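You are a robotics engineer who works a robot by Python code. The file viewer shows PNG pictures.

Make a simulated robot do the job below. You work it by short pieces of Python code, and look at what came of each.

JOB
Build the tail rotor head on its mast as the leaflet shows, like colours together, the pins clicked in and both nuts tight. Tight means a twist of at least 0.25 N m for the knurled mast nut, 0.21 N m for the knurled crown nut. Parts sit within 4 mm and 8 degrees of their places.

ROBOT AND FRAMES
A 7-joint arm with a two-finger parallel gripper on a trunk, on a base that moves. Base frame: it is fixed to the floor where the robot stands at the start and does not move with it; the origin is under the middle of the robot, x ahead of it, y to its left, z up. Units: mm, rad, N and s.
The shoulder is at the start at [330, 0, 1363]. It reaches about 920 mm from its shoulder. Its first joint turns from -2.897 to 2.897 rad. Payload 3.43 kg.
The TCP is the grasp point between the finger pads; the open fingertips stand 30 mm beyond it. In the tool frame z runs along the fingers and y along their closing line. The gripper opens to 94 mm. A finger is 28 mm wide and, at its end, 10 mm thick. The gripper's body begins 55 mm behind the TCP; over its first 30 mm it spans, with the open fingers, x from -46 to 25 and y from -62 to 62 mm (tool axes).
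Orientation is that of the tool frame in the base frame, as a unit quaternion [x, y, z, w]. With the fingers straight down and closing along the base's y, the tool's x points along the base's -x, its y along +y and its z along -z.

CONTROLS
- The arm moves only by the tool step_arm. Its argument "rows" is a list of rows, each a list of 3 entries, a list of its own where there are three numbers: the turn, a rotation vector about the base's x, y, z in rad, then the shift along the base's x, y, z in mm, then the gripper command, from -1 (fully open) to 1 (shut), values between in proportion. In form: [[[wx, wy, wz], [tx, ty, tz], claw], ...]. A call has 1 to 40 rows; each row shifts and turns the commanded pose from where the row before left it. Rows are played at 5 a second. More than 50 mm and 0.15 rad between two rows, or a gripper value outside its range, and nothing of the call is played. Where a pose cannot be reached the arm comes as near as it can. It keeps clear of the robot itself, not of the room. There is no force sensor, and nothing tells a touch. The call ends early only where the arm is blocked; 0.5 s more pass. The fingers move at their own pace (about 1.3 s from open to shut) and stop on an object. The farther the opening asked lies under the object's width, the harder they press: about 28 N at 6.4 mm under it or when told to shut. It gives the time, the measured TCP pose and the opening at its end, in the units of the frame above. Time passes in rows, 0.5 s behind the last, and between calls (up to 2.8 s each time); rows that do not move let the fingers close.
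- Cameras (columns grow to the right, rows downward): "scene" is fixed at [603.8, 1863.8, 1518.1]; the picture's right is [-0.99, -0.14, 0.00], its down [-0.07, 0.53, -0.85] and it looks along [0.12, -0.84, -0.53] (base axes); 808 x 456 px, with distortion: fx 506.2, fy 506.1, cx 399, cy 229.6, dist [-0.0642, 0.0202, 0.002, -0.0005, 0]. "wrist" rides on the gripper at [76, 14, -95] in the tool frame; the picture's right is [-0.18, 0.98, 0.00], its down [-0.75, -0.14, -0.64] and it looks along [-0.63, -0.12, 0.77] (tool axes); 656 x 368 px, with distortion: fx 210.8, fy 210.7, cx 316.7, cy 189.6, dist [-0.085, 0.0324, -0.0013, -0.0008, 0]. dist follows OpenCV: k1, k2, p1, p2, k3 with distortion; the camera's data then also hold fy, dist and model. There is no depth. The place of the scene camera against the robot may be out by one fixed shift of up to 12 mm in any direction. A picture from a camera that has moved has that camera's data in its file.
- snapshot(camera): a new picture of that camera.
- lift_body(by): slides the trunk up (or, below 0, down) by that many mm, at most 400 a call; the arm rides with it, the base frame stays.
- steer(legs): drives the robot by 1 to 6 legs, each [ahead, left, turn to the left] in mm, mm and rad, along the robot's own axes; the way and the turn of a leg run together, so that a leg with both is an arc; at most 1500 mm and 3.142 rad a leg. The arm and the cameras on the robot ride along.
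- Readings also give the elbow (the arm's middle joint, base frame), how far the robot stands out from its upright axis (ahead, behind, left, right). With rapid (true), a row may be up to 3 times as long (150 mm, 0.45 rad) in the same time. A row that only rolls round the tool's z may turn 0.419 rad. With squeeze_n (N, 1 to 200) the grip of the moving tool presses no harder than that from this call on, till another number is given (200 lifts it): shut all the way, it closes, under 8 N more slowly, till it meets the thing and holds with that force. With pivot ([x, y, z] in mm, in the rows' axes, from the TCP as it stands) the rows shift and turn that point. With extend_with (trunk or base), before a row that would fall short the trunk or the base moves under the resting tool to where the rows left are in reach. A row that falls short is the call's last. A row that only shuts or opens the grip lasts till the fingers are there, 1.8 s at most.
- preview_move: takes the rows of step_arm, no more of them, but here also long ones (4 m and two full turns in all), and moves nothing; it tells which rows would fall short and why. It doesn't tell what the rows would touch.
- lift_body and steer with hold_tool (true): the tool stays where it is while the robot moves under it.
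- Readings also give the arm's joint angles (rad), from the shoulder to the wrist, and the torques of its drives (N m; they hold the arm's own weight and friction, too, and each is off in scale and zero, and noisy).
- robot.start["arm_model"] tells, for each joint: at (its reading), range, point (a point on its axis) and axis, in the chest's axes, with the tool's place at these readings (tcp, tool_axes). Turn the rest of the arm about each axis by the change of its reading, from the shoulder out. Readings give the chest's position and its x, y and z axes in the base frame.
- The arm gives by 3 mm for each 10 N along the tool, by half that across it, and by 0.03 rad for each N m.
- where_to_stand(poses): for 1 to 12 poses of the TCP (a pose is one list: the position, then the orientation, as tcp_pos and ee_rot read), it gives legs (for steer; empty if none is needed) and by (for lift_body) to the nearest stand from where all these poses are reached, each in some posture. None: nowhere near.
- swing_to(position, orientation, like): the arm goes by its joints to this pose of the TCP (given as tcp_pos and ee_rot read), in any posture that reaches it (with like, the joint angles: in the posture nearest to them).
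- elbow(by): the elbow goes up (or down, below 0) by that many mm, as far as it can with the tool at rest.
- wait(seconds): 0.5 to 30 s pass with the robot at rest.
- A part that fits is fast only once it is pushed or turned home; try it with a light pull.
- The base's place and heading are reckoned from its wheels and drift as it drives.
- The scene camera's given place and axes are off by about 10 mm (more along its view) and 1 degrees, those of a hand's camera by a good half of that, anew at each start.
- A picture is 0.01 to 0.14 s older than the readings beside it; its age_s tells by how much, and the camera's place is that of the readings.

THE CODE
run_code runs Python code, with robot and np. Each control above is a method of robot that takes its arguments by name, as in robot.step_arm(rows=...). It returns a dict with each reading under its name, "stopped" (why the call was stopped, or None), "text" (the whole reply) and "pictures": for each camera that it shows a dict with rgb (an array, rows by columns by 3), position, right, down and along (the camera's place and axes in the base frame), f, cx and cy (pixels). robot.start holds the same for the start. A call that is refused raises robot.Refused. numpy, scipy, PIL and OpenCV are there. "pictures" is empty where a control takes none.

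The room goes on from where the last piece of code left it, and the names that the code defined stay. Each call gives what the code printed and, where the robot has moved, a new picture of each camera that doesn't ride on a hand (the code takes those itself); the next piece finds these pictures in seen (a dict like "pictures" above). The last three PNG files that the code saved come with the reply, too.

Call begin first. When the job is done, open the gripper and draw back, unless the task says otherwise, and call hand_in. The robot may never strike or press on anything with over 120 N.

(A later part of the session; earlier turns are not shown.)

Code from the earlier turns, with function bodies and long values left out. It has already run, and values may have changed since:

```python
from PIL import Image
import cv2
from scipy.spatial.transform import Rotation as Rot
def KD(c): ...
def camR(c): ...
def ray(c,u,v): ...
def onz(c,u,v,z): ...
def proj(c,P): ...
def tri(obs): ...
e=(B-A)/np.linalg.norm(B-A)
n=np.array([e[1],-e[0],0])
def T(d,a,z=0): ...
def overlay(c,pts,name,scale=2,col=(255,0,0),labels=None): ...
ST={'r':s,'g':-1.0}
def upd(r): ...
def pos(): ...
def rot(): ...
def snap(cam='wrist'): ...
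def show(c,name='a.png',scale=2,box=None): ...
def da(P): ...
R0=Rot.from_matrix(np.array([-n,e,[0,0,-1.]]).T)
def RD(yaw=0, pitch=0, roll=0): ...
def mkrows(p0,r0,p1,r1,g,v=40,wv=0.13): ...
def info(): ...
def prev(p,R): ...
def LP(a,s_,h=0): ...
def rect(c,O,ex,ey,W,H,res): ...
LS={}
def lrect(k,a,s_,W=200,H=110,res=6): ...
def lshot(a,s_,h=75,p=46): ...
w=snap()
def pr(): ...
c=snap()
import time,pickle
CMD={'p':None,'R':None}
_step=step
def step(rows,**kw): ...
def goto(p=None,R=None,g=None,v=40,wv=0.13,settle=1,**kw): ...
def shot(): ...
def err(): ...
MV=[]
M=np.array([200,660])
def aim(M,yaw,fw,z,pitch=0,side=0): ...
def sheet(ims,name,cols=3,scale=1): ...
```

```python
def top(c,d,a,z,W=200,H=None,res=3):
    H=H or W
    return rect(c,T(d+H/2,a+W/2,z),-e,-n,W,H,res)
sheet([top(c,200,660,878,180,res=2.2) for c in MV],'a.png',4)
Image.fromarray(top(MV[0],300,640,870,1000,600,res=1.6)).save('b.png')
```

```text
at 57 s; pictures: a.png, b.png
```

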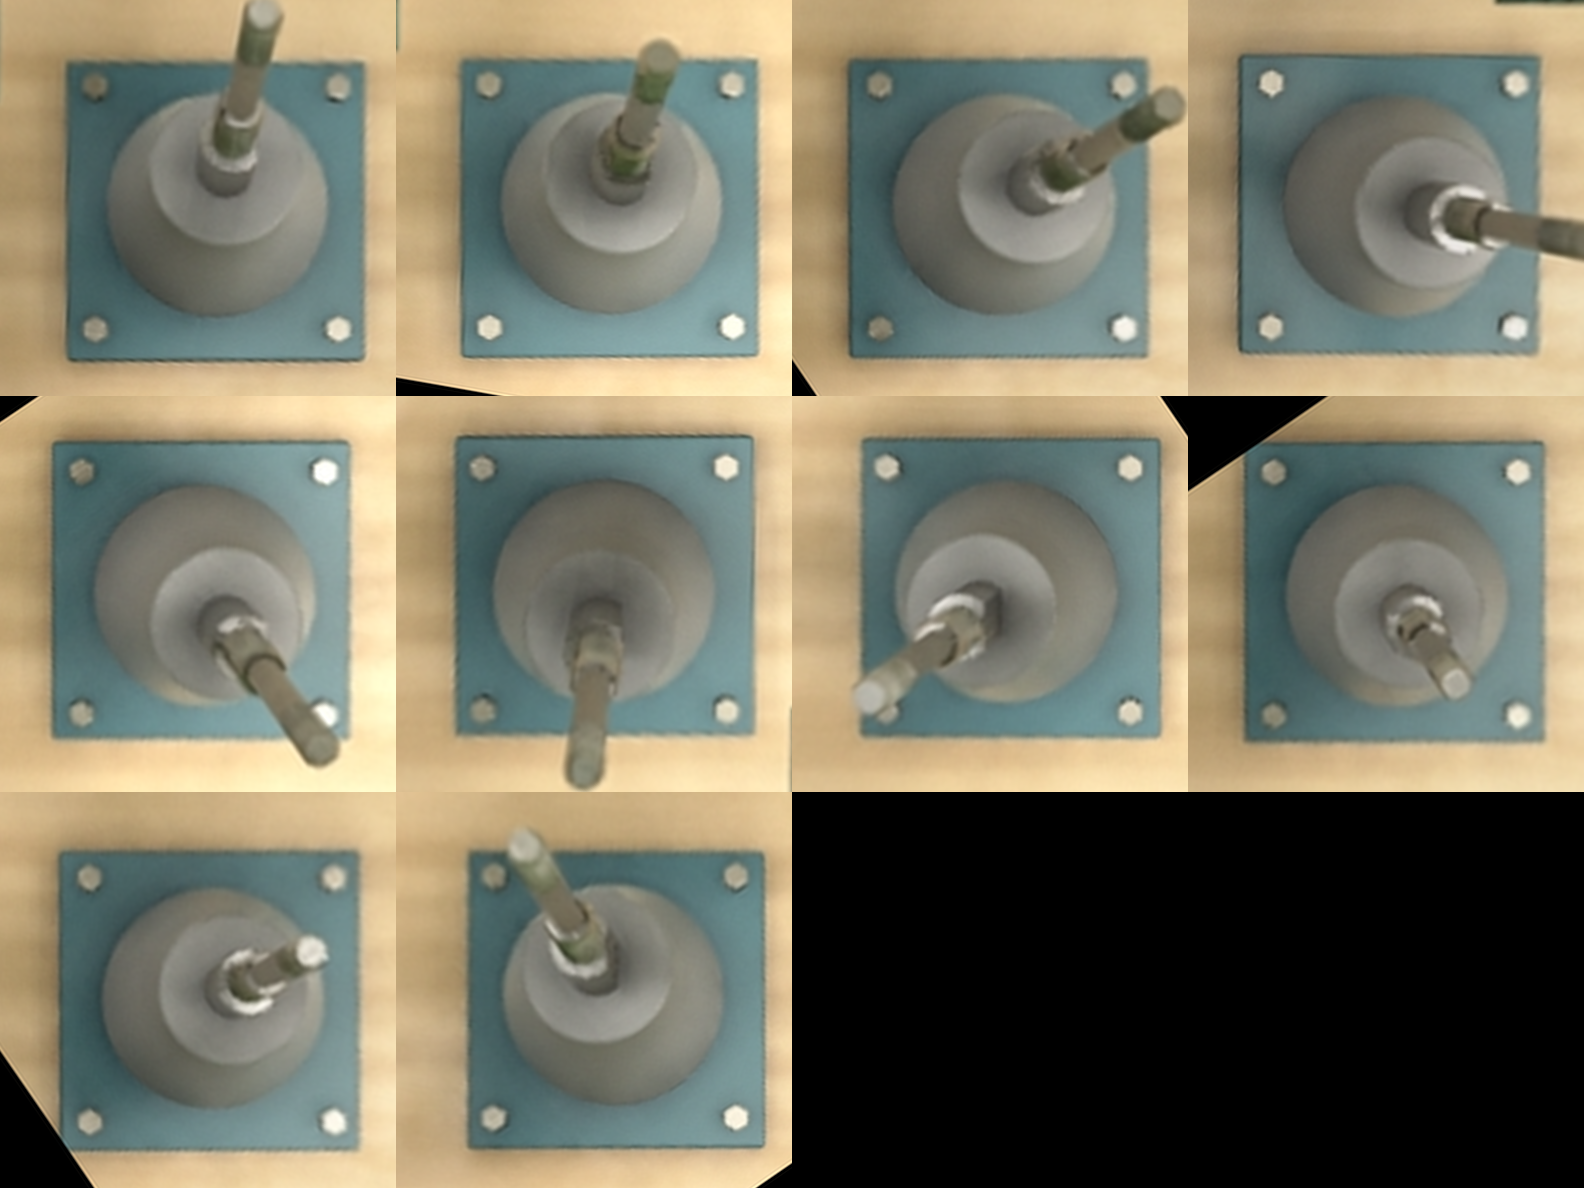

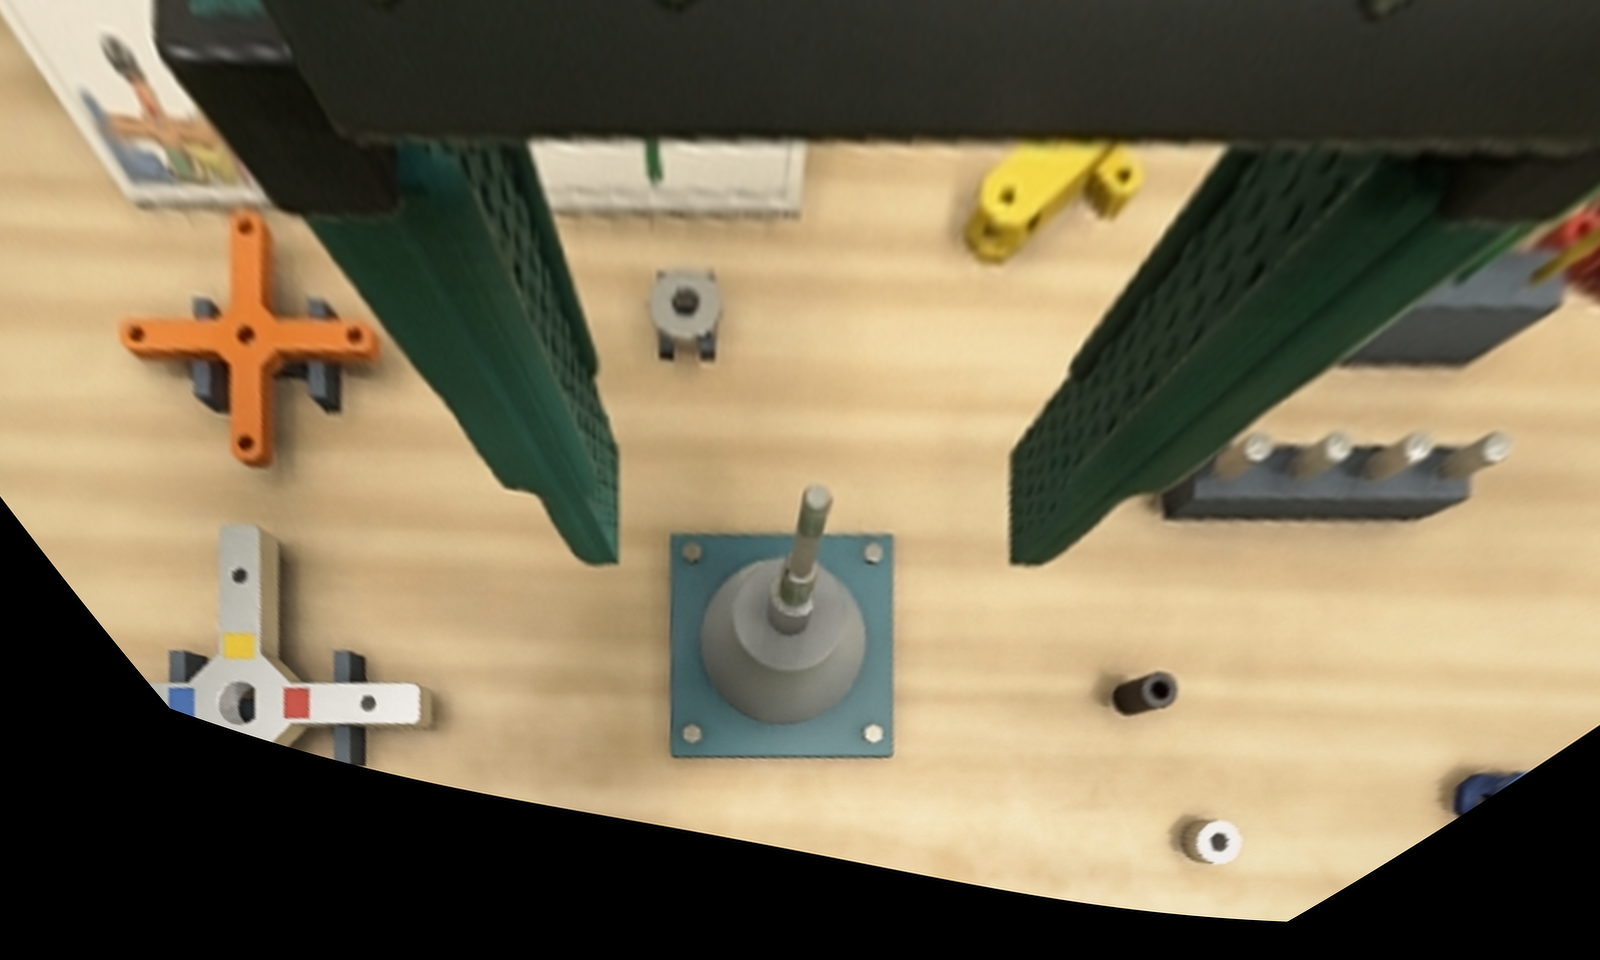

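```python
def untop(c,d,a,z,W,res,x,y,H=None):
    H=H or W
    return proj(c,T(d+H/2-y/res,a+W/2-x/res,z))[0]
tops=[(262,15),(659-396,60),(1166-792,106),None,(320,749-396),(585-396,768-396),(870-792,697-396),(1455-1188,684-396),(310,952-792),(527-396,846-792)]
P,res_=tri([(c,*untop(c,200,660,878,180,2.2,*t)) for c,t in zip(MV,tops) if t]);print(da(P),res_)
M=da(P)[:2];ZM=P[2]
for yaw,fw,z,p in [(45,-25,1075,30),(0,-25,1075,30),(0,-15,1030,28),(-45,-15,1030,28),(-90,-15,1030,28),(-135,-15,1030,28),(-180,-15,1030,20),(-180,-15,1090,0),(-90,30,1100,-15),(0,30,1100,-15)]:
    r=goto(*aim(M,yaw,fw,z,p),wv=0.12);MV.append(shot());info();err()
    if r['stopped']:break
sheet([c['rgb'][:260,130:530] for c in MV[10:]],'a.png',4,1)
```

```text
[ 198.37327476  653.27357483 1014.23907987] [array([ 3. , -0.9]), array([ 2.7, -0.4]), array([ 1.6, -0.6]), array([3.4, 1.1]), array([3.7, 1.1]), array([ 3.4, -0.5]), array([2.3, 0.6]), array([2.9, 0.1]), array([ 3.5, -0.1])]
t 58.3 tcp [ 179.7  635.6 1075.5] yaw 44.8 z [ 0.354  0.355 -0.866] w 93.9 q [0.909, 1.358, -1.721, 2.56, -2.218, 1.332, -2.234] elb [ 162.  235. 1256.]
read-cmd [-1.  -0.   0.5] [ 0.12 -0.   -0.11]
t 58.6 tcp [ 179.9  635.8 1075.2] yaw 44.3 z [ 0.355  0.353 -0.866] w 93.9 q [0.906, 1.356, -1.721, 2.562, -2.224, 1.339, -2.224] elb [ 162.  237. 1254.]
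read-cmd [  6.5 -17.5   0.2] [ 0.24 -0.05 44.44]
t 60.0 tcp [ 192.1  636.3 1029. ] yaw 43.6 z [ 0.324  0.348 -0.88 ] w 93.9 q [0.923, 1.318, -1.855, 2.47, -2.304, 1.243, -2.274] elb [ 154.  234. 1239.]
read-cmd [  8.7 -16.9  -1. ] [ 1.45 -0.36 44.4 ]
t 61.9 tcp [ 197.   646.6 1031.1] yaw -1.2 z [ 0.477  0.013 -0.879] w 93.9 q [0.613, 1.19, -1.758, 2.456, -2.457, 1.848, -1.393] elb [ 209.  333. 1199.]
read-cmd [  9.2 -17.2   1.1] [ 0.5  -1.17 44.38]
t 63.7 tcp [ 205.4  651.5 1031.4] yaw -46.4 z [ 0.351 -0.325 -0.878] w 93.9 q [0.328, 1.365, -1.785, 2.185, -2.112, 1.953, -0.489] elb [ 261.  414. 1254.]
read-cmd [  7.  -16.8   1.4] [-0.58 -1.54 44.41]
t 65.6 tcp [ 218.2  648.3 1031.8] yaw -91.3 z [ 0.016 -0.481 -0.877] w 93.9 q [0.232, 1.571, -1.977, 1.89, -1.663, 1.686, 0.127] elb [ 276.  448. 1335.]
read-cmd [  9.3 -15.6   1.8] [-1.52 -0.48 44.43]
t 67.6 tcp [ 221.5  636.6 1030.7] yaw -139.1 z [-0.2   -0.346 -0.916] w 93.9 q [0.384, 1.517, -1.923, 1.841, -1.548, 1.62, 0.733] elb [ 265.  392. 1317.]
read-cmd [  8.1 -16.6   0.7] [-7.1   2.69 43.57]
t 68.7 tcp [ 223.8  636.2 1090.6] yaw -142.7 z [ 0.124 -0.348 -0.929] w 93.9 q [0.361, 1.688, -1.85, 2.079, -1.679, 1.642, 1.044] elb [ 268.  398. 1386.]
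read-cmd [ 10.4 -17.1   0.6] [-20.54   8.21  38.09]
t 72.0 tcp [ 205.   606.  1100.8] yaw -52.7 z [ 0.345  0.358 -0.868] w 93.9 q [0.853, 1.881, -1.901, 2.517, -2.173, 0.831, -0.267] elb [ 170.  255. 1452.]
read-cmd [  6.7 -17.3   0.8] [-11.72 -28.72  31.33]
t 75.3 tcp [ 236.8  635.6 1101.9] yaw 37.3 z [-0.36   0.354 -0.863] w 93.9 q [0.775, 1.648, -1.916, 1.937, -1.063, 1.089, -2.84] elb [ 199.  266. 1359.]
read-cmd [  8.4 -17.6   1.9] [ 29.28 -11.93  31.17]
at 75 s; pictures: scene, a.png
```

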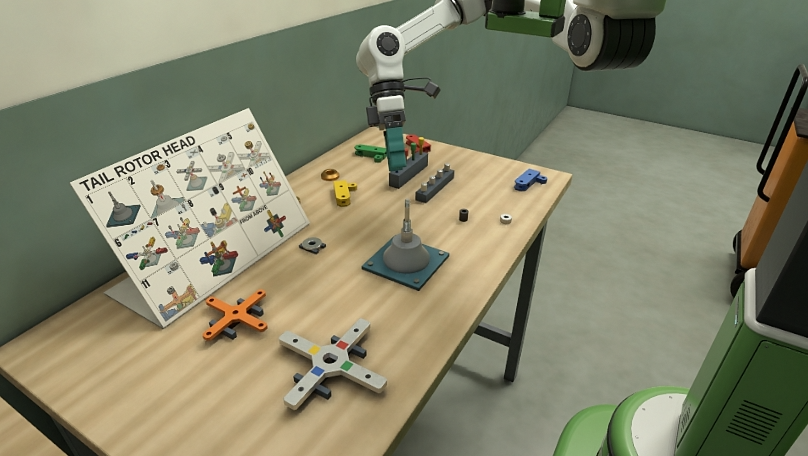

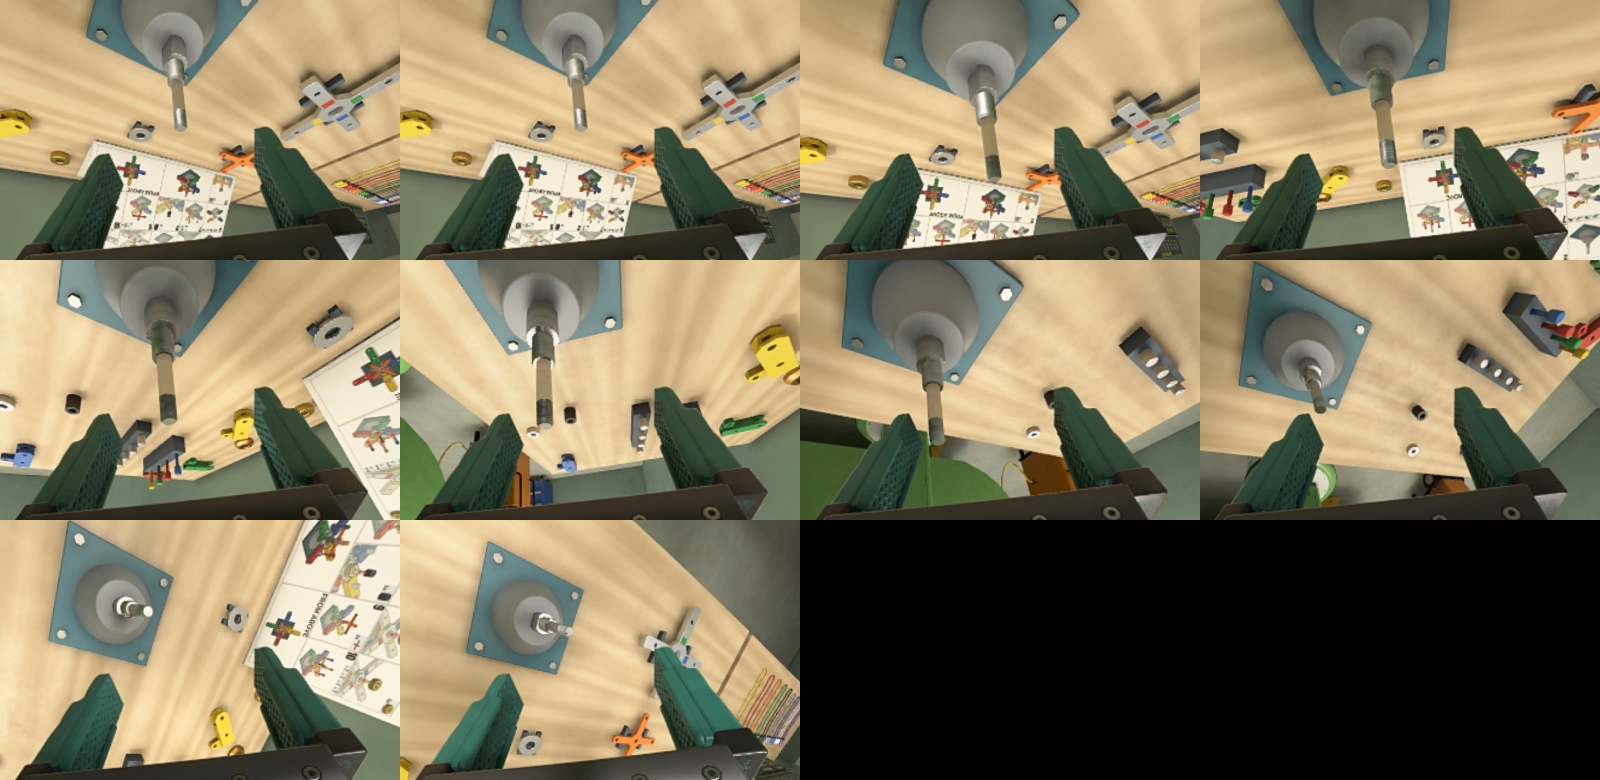

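```python
class Off(Exception): pass
def sync(): CMD['p']=pos();CMD['R']=rot()
sync()
def fl(rows): return [[[float(x) for x in r[0]],[float(x) for x in r[1]],float(r[2])] for r in rows]
BASEKEYS=set(ST['r'].keys());print(BASEKEYS)
def step(rows,check=True,tol=6,**kw):
    rows=fl(rows)
    if check:
        t=robot.preview_move(rows=rows)['text']
        if not t.startswith('every row is in reach'): raise Off('preview: '+t)
    r=_step(rows,**kw)
    for x in rows:
        CMD['p']=CMD['p']+np.array(x[1],float);CMD['R']=Rot.from_rotvec(x[0])*CMD['R']
    ex=set(r.keys())-BASEKEYS-{"joints allow a turn about the tool's z of"}
    if ex: print('EXTRA',{k:r[k] for k in ex})
    if r['stopped']:
        print(r['text']);err();sync();raise Off('stopped')
    if np.linalg.norm(pos()-CMD['p'])>tol or (rot()*CMD['R'].inv()).magnitude()>0.06:
        print(r['text']);err();raise Off('off')
    return r
goto(T(230,650,1110),RD(0));info();err()
print(robot.preview_move(rows=fl([[[0,0,0],-n*200,-1]])))
```

```text
{'tcp_pos', 'width', 'text', 'stopped', 'time_s', 'joint torques', 'elbow', "joints allow a turn about the tool's z of", 'chest axes', 'trunk travel left (down, up)', 'robot x, y, heading', 'pictures', 'chest position', 'ee_rot', 'stands out', 'joint angles'}
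t 77.3 tcp [ 229.6  651.5 1109. ] yaw 0.2 z [ 0.    -0.002 -1.   ] w 93.9 q [0.52, 1.906, -1.915, 2.101, -1.435, 1.117, -1.651] elb [ 236.  351. 1454.]
read-cmd [-0.4  1.5 -1. ] [-0.11  0.02  0.16]
{'stopped': None, 'text': "would fall short: row 1 (row 1: the arm would meet the robot's body; short by 17.0 mm and 0.0 rad; the last pose is in reach with the trunk moved by 50.0 mm; with extend_with the robot looks for a place from which the rows are in reach)", 'would fall short': "row 1 (row 1: the arm would meet the robot's body; short by 17.0 mm and 0.0 rad; the last pose is in reach with the trunk moved by 50.0 mm; with extend_with the robot looks for a place from which the rows are in reach)", 'pictures': {}}
at 77 s; pictures: scene
```

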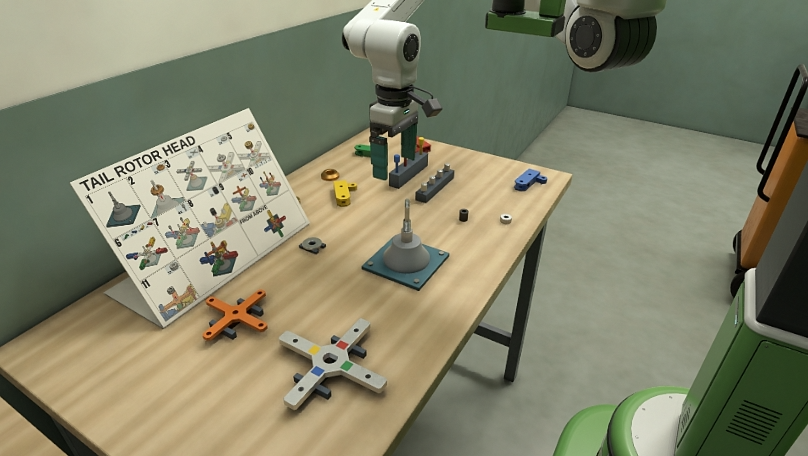

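```python
from scipy.optimize import least_squares
from scipy.ndimage import map_coordinates,gaussian_filter
TB=np.array([n,e,[0,0,1.]]).T   # table axes -> base
KW,DW=KD(MV[0])
# nominal mount
Rn=np.mean([c['rot'].inv().as_matrix()@camR(c) for c in MV],0);Rn=Rot.from_matrix(Rn);tn=np.mean([c['rot'].inv().apply(c['position']-c['tcp']) for c in MV],0);print(tn)
HE=np.zeros(6)
def toolpose(c):  # in table coords, from the camera's own data (finer than the quaternion)
    if 'TP' not in c:
        Rt=Rot.from_matrix(camR(c))*Rn.inv(); p=c['position']-Rt.apply(tn)
        c['TP']=(Rot.from_matrix(TB.T)*Rt,da(p))
    return c['TP']
def pose(c,he=None,dl=None):
    he=HE if he is None else he; dl=c.get('dl',np.zeros(6)) if dl is None else dl
    Rt,p=toolpose(c); Rt=Rot.from_rotvec(dl[3:]*1e-3)*Rt; p=p+dl[:3]
    return (Rt*Rot.from_rotvec(he[3:]*1e-3)*Rn).as_matrix(),p+Rt.apply(tn+he[:3])
def pj(ps,P):
    q=(np.atleast_2d(P)-ps[1])@ps[0];x=q[:,0]/q[:,2];y=q[:,1]/q[:,2];D=DW
    r2=x*x+y*y;f=1+D[0]*r2+D[1]*r2**2
    return np.c_[KW[0,0]*(x*f+2*D[2]*x*y+D[3]*(r2+2*x*x))+KW[0,2],KW[1,1]*(y*f+D[2]*(r2+2*y*y)+2*D[3]*x*y)+KW[1,2]]
def wray(ps,u,v):
    p=cv2.undistortPointsIter(np.array([[[u,v]]],float),KW,DW,None,None,(3,100,1e-9))[0,0]
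    d=ps[0]@np.array([p[0],p[1],1.]);return d/np.linalg.norm(d)
def wz(ps,u,v,z):
    d=wray(ps,u,v);return ps[1]+d*(z-ps[1][2])/d[2]
def wtop(c,d,a,z,W=100,res=6,H=None,ps=None,grid=0):
    H=H or W;ps=ps or pose(c)
    xs,ys=np.meshgrid(np.arange(int(W*res))/res,np.arange(int(H*res))/res)
    P=np.c_[(d+H/2-ys).ravel(),(a+W/2-xs).ravel(),np.full(xs.size,z)]
    uv=pj(ps,P).astype('f4');uv[((P-ps[1])@ps[0])[:,2]<=0]=-9
    im=cv2.remap(c['rgb'],uv[:,0].reshape(xs.shape),uv[:,1].reshape(xs.shape),cv2.INTER_CUBIC)
    return im
# finger/body mask
def samp(img,uv):
    if img.ndim==2: return map_coordinates(img,[uv[...,1],uv[...,0]],order=3,mode='nearest')
    return np.stack([map_coordinates(img[...,k],[uv[...,1],uv[...,0]],order=3,mode='nearest') for k in range(img.shape[2])],-1)
FM=np.zeros((368,656),np.uint8)
cv2.fillPoly(FM,[np.array([(222,152),(242,148),(259,185),(238,245),(402,228),(380,175),(380,122),(405,122),(435,145),(480,205),(505,225),(505,300),(560,368),(70,368),(135,255),(195,178)])],1)
def edges(img,uv,nr,S=3.,sign=1,mask=FM):
    # img: scalar map; edge where it falls (sign=1) along the normal
    ts=np.arange(-S-.5,S+.51,.25);Q=uv[:,None]+ts[None,:,None]*nr[:,None]
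    I=samp(img,Q)
    G=(I[:,:-4]-I[:,4:]); G=np.linalg.norm(G,axis=-1) if G.ndim==3 else (G*sign if sign else abs(G)); tt=ts[2:-2]
    k=G.argmax(1);ok=(k>0)&(k<G.shape[1]-1);k=np.clip(k,1,G.shape[1]-2);i=np.arange(len(k))
    a,b,c_=G[i,k-1],G[i,k],G[i,k+1];t=tt[k]+.25*.5*(a-c_)/np.minimum(a-2*b+c_,-1e-9)
    out=uv+t[:,None]*nr
    ok&=(out[:,0]>2)&(out[:,0]<653)&(out[:,1]>2)&(out[:,1]<365)
    if mask is not None:
        ok&=mask[np.clip(out[:,1].astype(int),0,367),np.clip(out[:,0].astype(int),0,655)]==0
    return out,b,ok
def teal(c):
    if 'teal' not in c:
        f=c['rgb'].astype(float);c['teal']=(f[...,2]-f[...,0])
    return c['teal']
# plate model: d,a,yaw,half,ztop,thick
def plate_pts(m,side,t,low):
    an=m[2]+side*np.pi/2;o=np.c_[np.cos(an),np.sin(an)];tg=np.c_[-np.sin(an),np.cos(an)]
    return np.c_[m[:2]+o*m[3]+tg*(t*m[3])[:,None],m[4]-low*m[5]],o,tg
def plate_obs(c,m,S):
    ps=pose(c);side=np.repeat(np.arange(4),24);t=np.tile(np.linspace(-.92,.92,24),4)
    P,o,tg=plate_pts(m,side,t,0*t);low=(((ps[1][:2]-P[:,:2])*o).sum(1)>0)*1.
    P,o,tg=plate_pts(m,side,t,low);uv=pj(ps,P);tv=pj(ps,P+np.c_[tg,0*t])-uv;ov=pj(ps,P+np.c_[o,0*t])-uv
    nr=np.c_[tv[:,1],-tv[:,0]];nr/=np.linalg.norm(nr,axis=1)[:,None];nr*=np.sign((nr*ov).sum(1))[:,None]
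    out,g,ok=edges(teal(c),uv,nr,S);ok&=g>25
    return side[ok],t[ok],low[ok],out[ok],nr[ok]
pm=np.array([198,653,0,67.5,878,6.])
sheet([wtop(c,*M,1014,40,8) for c in MV],'a.png',5)
```

```text
[ 76.07619185  14.52742682 -94.71204671]
at 77 s; pictures: a.png
```

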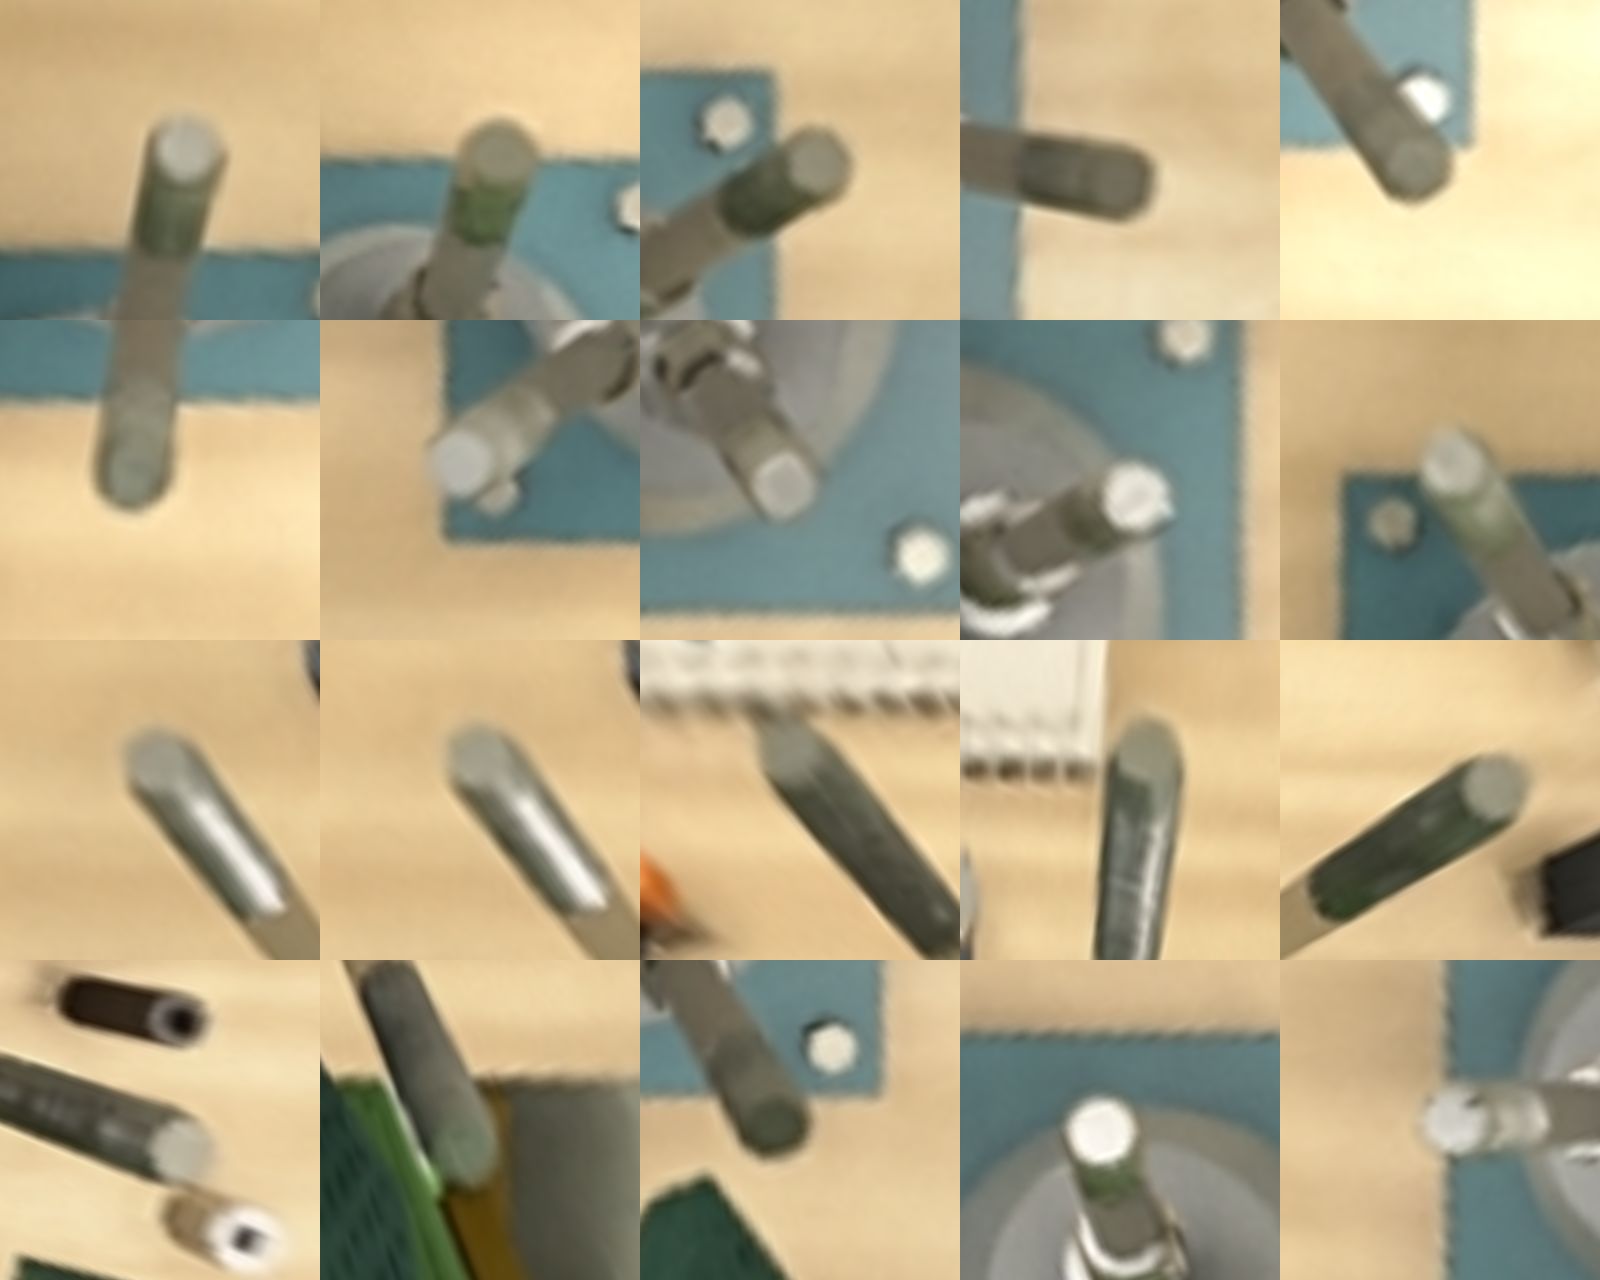

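```python
clk=[(187,152),(498,158),(818,161),(1120,183),(1416,165),(134,475),(463,463),(785,485),(1136,495),(1451,459),(157,762),(478,757),(790,747),(1148,750),(1494,787),(182,1152),(466,1153),(774,1124),(1102,1131),(1454,1123)]
for c,(x,y) in zip(MV,clk):
    x%=320;y%=320;c['tip']=pj(pose(c),[M[0]+20-y/8,M[1]+20-x/8,1014])[0]
def calib(views,S):
    global HE,pm,ztip
    obs=[plate_obs(c,pm,S) for c in views]
    def f(x):
        he=x[:6];m=np.r_[x[6:11],6.];zt=x[11];out=[he[:3]/6,he[3:]/12]
        for i,(c,o) in enumerate(zip(views,obs)):
            dl=x[12+6*i:18+6*i];ps=pose(c,he,dl)
            P,_,_=plate_pts(m,*o[:3]);out.append(((pj(ps,P)-o[3])*o[4]).sum(1)/0.6)
            if 'tip' in c: out.append((pj(ps,[m[0],m[1],zt])[0]-c['tip'])/0.3)
            out.append(dl/[.8,.8,.8,2,2,2])
        return np.concatenate(out)
    x0=np.r_[HE,pm[:5],ztip,np.concatenate([c.get('dl',np.zeros(6)) for c in views])]
    R=least_squares(f,x0,loss='soft_l1',x_scale='jac',max_nfev=30);x=R.x
    HE=x[:6];pm=np.r_[x[6:11],6.];ztip=x[11]
    for i,c in enumerate(views): c['dl']=x[12+6*i:18+6*i]
    sd=np.sqrt(np.diag(np.linalg.inv(R.jac.T@R.jac)))[:12]
    print('HE',HE.round(2),'plate',pm.round(3),'tip',ztip,'rms',np.sqrt(np.mean(R.fun**2)),len(R.fun));print(sd.round(2))
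ztip=1014
t0=time.time()
for S in (7,3,2): calib(MV,S)
print(time.time()-t0)
for c in MV: print(c['dl'].round(1),(da(c['cp'])-toolpose(c)[1]).round(1),(pj(pose(c),[*pm[:2],ztip])[0]-c['tip']).round(2))
```

```text
HE [-2.86  3.25  0.06  5.13  1.65 -1.08] plate [1.99205e+02 6.53635e+02 3.00000e-03 6.95840e+01 8.70134e+02 6.00000e+00] tip 1018.9941032704239 rms 0.22477464918341658 1567
[0.68 0.37 1.1  0.76 1.21 2.03 0.23 0.24 0.   0.45 1.44 0.82]
HE [-2.94  3.22  0.16  5.04  1.79 -1.04] plate [1.99220e+02 6.53628e+02 3.00000e-03 6.95910e+01 8.70055e+02 6.00000e+00] tip 1018.9762174684076 rms 0.22291627062064792 1577
[0.67 0.37 1.09 0.76 1.21 2.03 0.23 0.24 0.   0.45 1.43 0.82]
HE [-2.93  3.22  0.16  5.03  1.78 -1.05] plate [1.99220e+02 6.53629e+02 3.00000e-03 6.95930e+01 8.70054e+02 6.00000e+00] tip 1018.9762958902664 rms 0.223077598778016 1577
[0.68 0.37 1.09 0.76 1.21 2.03 0.23 0.24 0.   0.45 1.43 0.82]
48.690500259399414
[-0.2  0.5  0.9 -0.6  0.5  0.4] [-0.   0.2  1. ] [0.21 0.1 ]
[-0.1 -0.5  1.  -0.3  2.9 -0.6] [ 0.5 -0.5  2.1] [0.   0.25]
[-0.7 -0.1 -0.3  0.6 -1.2 -0.3] [-0.8 -1.  -0.6] [-0.33 -0.05]
[ 0.5 -0.3 -0.2  1.  -0.7  1.3] [ 0.9 -1.7 -0.3] [0.01 0.18]
[-0.3 -0.4  1.1 -0.6 -1.5  0.5] [-0.2 -1.6  1.7] [-0.13  0.34]
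[-0.1 -0.1  0.  -0.4 -0.9 -0.4] [-0.1 -1.4  0. ] [-0.    0.19]
[ 0.3  0.6 -0.6  1.2 -0.4  1.2] [-0.3 -1.5  0.3] [ 0.01 -0.04]
[ 0.1  0.7 -0.4  0.5  0.4 -0.1] [-0.4 -0.6 -0.4] [ 0.01 -0.1 ]
[ 0.2  0.6 -0.5 -0.1 -1.5 -0. ] [ 0.7 -0.7 -0.8] [-0.01 -0.27]
[ 0.  -0.7  1.4  0.1 -2.7 -0.1] [ 0.6 -1.1  1.5] [ 0.04 -0.29]
[ 0.2 -0.3 -0.1  0.3  0.7  0.1] [-0.4 -0.8 -1.2] [-0.12  0.06]
[-0.2 -0.1 -0.2 -0.2  0.3  0.3] [-8.5 16.9 -0.9] [-0.    0.01]
[ 0.5  0.5  0.2  0.9 -1.2 -0.7] [-7.5 17.1  1.1] [ 0.02 -0.14]
[-0.4  0.3 -0.2 -1.4 -0.4 -0.4] [-9.7 16.6 -1.6] [ 0.11 -0.15]
[-0.3  0.6 -0.7  0.4 -0.7  0.1] [-8.7 16.9 -2.6] [-0.05 -0.05]
[-0.  -0.4  0.   0.8  0.8 -0.7] [-9.3 15.8 -1.7] [0.11 0.09]
[-0.  -0.1  0.2 -2.1  0.4  0.1] [-8.3 15.9 -1.3] [-0.1 -0.1]
[-0.  -0.6 -0.3  1.2 -0.8 -0.5] [-10.3  16.1  -2. ] [0.2  0.16]
[ 0.3 -0.6 -0.2 -0.3  0.3  0.2] [-7.3 14.9 -1.8] [0.04 0.08]
[ 0.2  0.5  0.3  0.5 -0.2 -0.5] [-8.5 17.  -1. ] [0.02 0.02]
at 77 s; pictures: none, as the robot has not moved
```

```python
M=pm[:2].copy()
def wplane(c,O,ex,ey,W,H,res,ps=None):
    ps=ps or pose(c)
    xs,ys=np.meshgrid(np.arange(int(W*res))/res,np.arange(int(H*res))/res)
    P=(np.array(O)+xs[...,None]*ex+ys[...,None]*ey).reshape(-1,3)
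    uv=pj(ps,P).astype('f4');uv[((P-ps[1])@ps[0])[:,2]<=0]=-9
    return cv2.remap(c['rgb'],uv[:,0].reshape(xs.shape),uv[:,1].reshape(xs.shape),cv2.INTER_CUBIC)
def side(c,xy,z0,z1,W=40,res=8,ps=None):
    ps=ps or pose(c);v=np.r_[np.array(xy)-ps[1][:2],0];v/=np.linalg.norm(v);ex=np.array([v[1],-v[0],0])
    im=wplane(c,np.r_[xy,z1]-ex*W/2,ex,np.array([0,0,-1.]),W,z1-z0,res,ps)
    for z in range(int(np.ceil(z0/5)*5),int(z1),5):
        y=int((z1-z)*res);cv2.line(im,(0,y),(12,y),(255,0,0),1)
        if z%10==0: cv2.putText(im,str(z),(14,y+4),0,.4,(255,0,0),1)
    for x in range(-int(W/2)//5*5,int(W/2)+1,5):
        cv2.line(im,(int((x+W/2)*res),0),(int((x+W/2)*res),8 if x else 20),(255,0,0),1)
    return im
sheet([side(MV[i],M,900,1030) for i in (12,13,14,15,16)],'a.png',5)
sheet([wtop(c,*M,950,50,8) for c in [MV[i] for i in (1,3,5,6,9,18,19,8)]],'b.png',4)
```

```text
at 77 s; pictures: a.png, b.png
```

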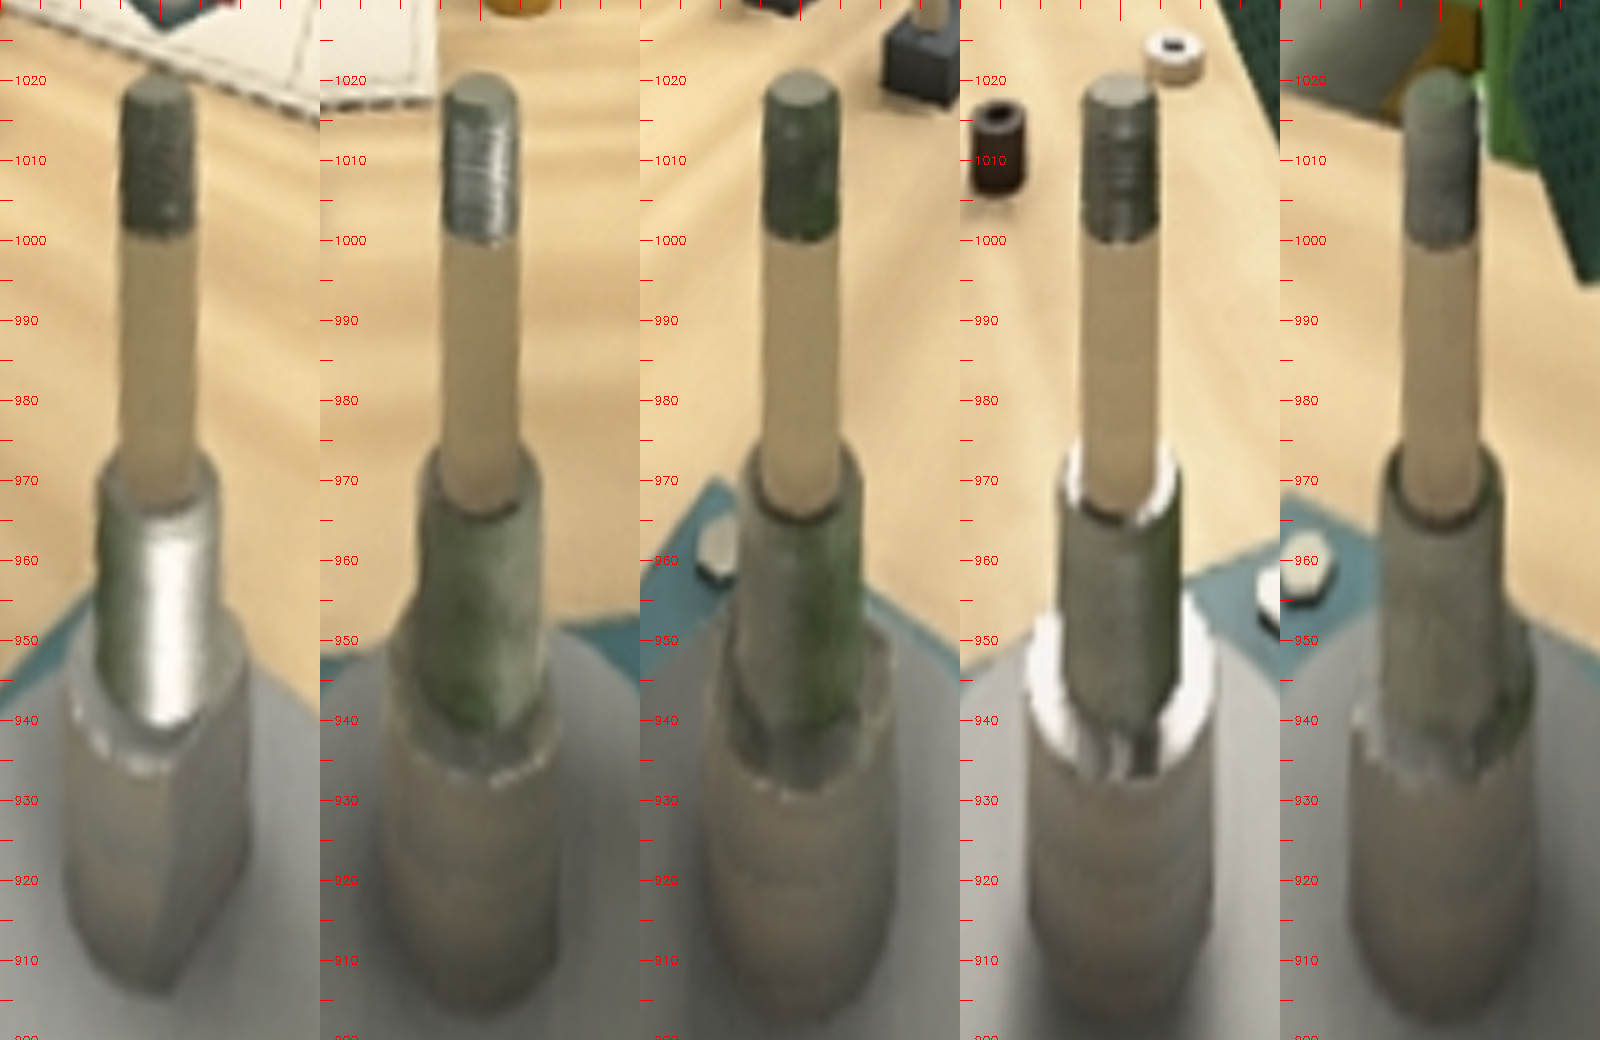

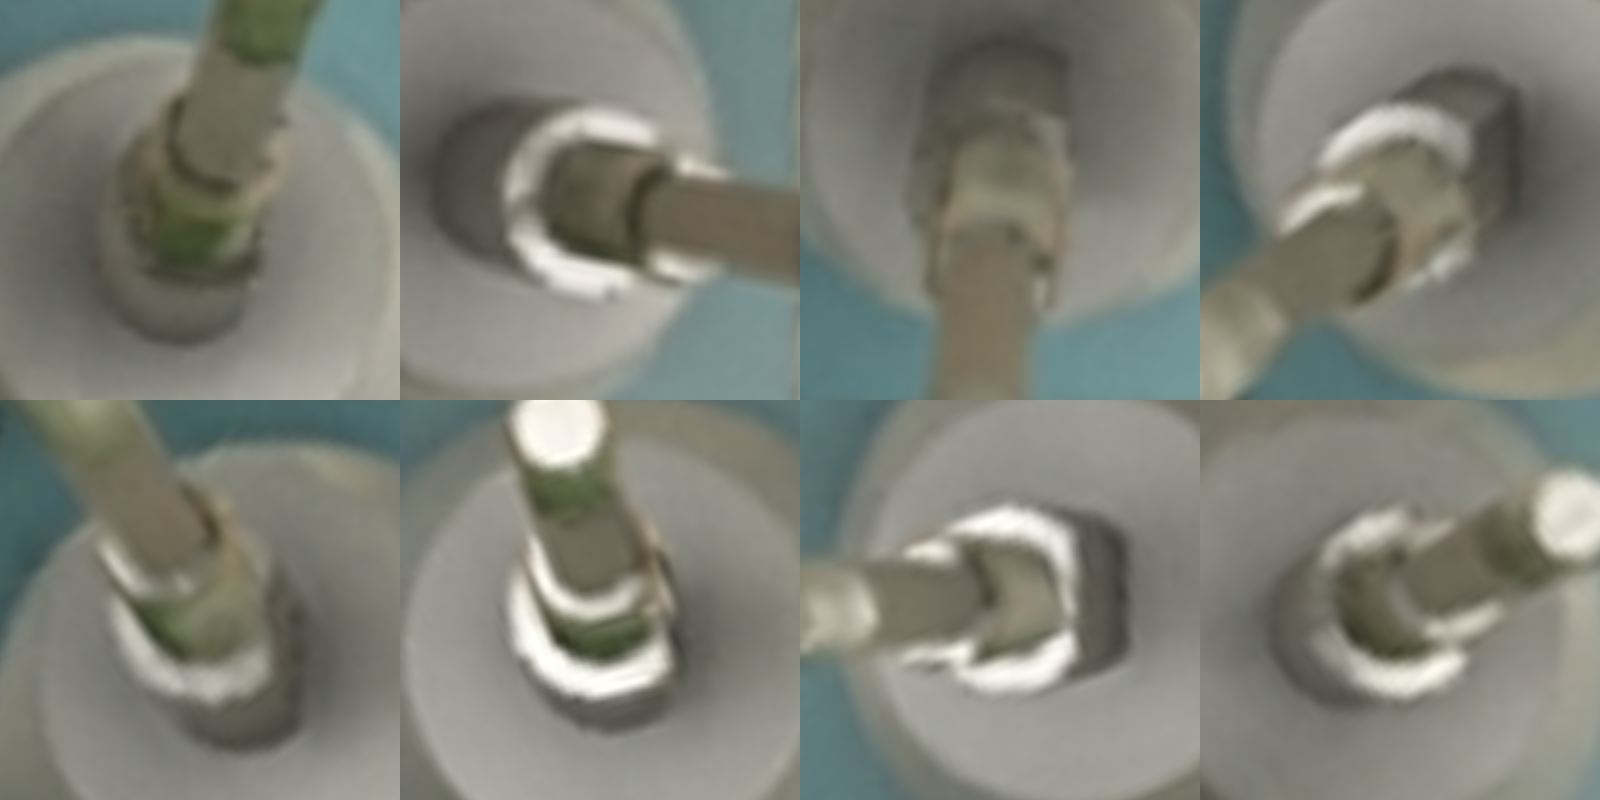

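```python
def G(d,a,z,yaw=0,pitch=0,roll=0,**kw): return goto(T(d,a,z),RD(yaw,pitch,roll),**kw)
SV={}
G(200,900,1100)
for nm,(d,a,z,yaw) in dict(h1=(165,985,980,0),h2=(165,985,980,-90),h3=(165,985,980,-180),s1=(370,985,990,-90),s2=(370,985,990,0)).items():
    G(d,a,z,yaw,wv=0.14);SV[nm]=shot();info()
G(370,850,1060);
for nm,(d,a,z,yaw) in dict(w1=(400,712,960,0),w2=(400,712,960,60)).items():
    G(d,a,z,yaw,wv=0.14);SV[nm]=shot();info()
sheet(list(SV.values()),'a.png',3,0.8)
sheet([wtop(SV[k],165,975,895,240,2.2) for k in ('h1','h2','h3')]+[wtop(SV[k],380,975,895,240,2.2) for k in ('s1','s2')],'b.png',3)
```

```text
t 80.7 tcp [164.  984.1 979. ] yaw 0.3 z [-0.005 -0.005 -1.   ] w 93.9 q [-0.457, 1.513, -2.021, 1.229, -1.464, 1.133, -1.466] elb [ 224.  696. 1322.]
t 83.4 tcp [165.5 987.3 979.5] yaw -90.0 z [-0.011  0.002 -1.   ] w 93.9 q [-0.466, 1.534, -2.058, 1.223, -1.421, 1.098, 0.093] elb [ 225.  692. 1330.]
t 86.2 tcp [165.2 987.2 979. ] yaw -180.0 z [ 0.007  0.005 -1.   ] w 93.9 q [-0.489, 1.574, -2.124, 1.236, -1.375, 1.049, 1.677] elb [ 219.  700. 1339.]
t 88.9 tcp [370.9 987.3 988.8] yaw -89.8 z [-0.009  0.004 -1.   ] w 93.9 q [-0.564, 1.389, -1.955, 0.337, -1.255, 1.278, -0.684] elb [ 195.  720. 1278.]
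t 92.0 tcp [369.9 986.3 988.9] yaw 0.2 z [-0.003 -0.007 -1.   ] w 93.9 q [-0.559, 1.389, -1.929, 0.353, -1.299, 1.285, -2.234] elb [ 197.  717. 1279.]
t 94.7 tcp [400.  713.6 958.3] yaw 0.0 z [-0.003 -0.007 -1.   ] w 93.9 q [0.213, 1.51, -2.089, 1.257, -1.464, 1.065, -2.105] elb [ 275.  452. 1322.]
Traceback (most recent call last):
  File "code21", line 9, in <module>
    G(d,a,z,yaw,wv=0.14);SV[nm]=shot();info()
    ~^^^^^^^^^^^^^^^^^^^
  File "code21", line 2, in G
    def G(d,a,z,yaw=0,pitch=0,roll=0,**kw): return goto(T(d,a,z),RD(yaw,pitch,roll),**kw)
                                                   ~~~~^^^^^^^^^^^^^^^^^^^^^^^^^^^^^^^^^^
  File "code14", line 18, in goto
    r=step(rows[:40],**kw); rows=rows[40:]
  File "code17", line 11, in step
    if not t.startswith('every row is in reach'): raise Off('preview: '+t)
                                                  ^^^^^^^^^^^^^^^^^^^^^^^^
Off: preview: would fall short: row 8 (row 8: joint 7 at its end (1 is at the shoulder); short by 0.0 mm and 0.14 rad; another posture of the arm reaches the last pose; with extend_with the robot looks for a place from which the rows are in reach)
at 95 s; pictures: scene
```

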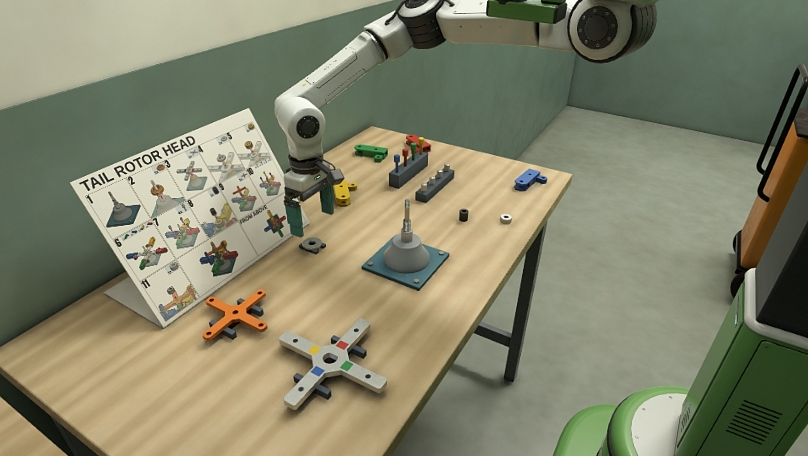

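```python
G(400,712,960,-80,wv=0.14);SV['w2']=shot();info()
sheet(list(SV.values()),'a.png',3,0.8)
sheet([wtop(SV[k],165,975,895,240,2.2) for k in ('h1','h2','h3')]+[wtop(SV[k],380,975,895,240,2.2) for k in ('s1','s2')],'b.png',3)
sheet([wtop(SV[k],412,705,878,70,8) for k in ('w1','w2')],'c.png',3)
```

```text
t 97.3 tcp [399.8 713.  959.1] yaw -80.0 z [-0.007  0.004 -1.   ] w 93.9 q [0.208, 1.532, -2.126, 1.262, -1.419, 1.031, -0.723] elb [ 277.  454. 1330.]
at 97 s; pictures: scene, a.png, b.png, c.png
```

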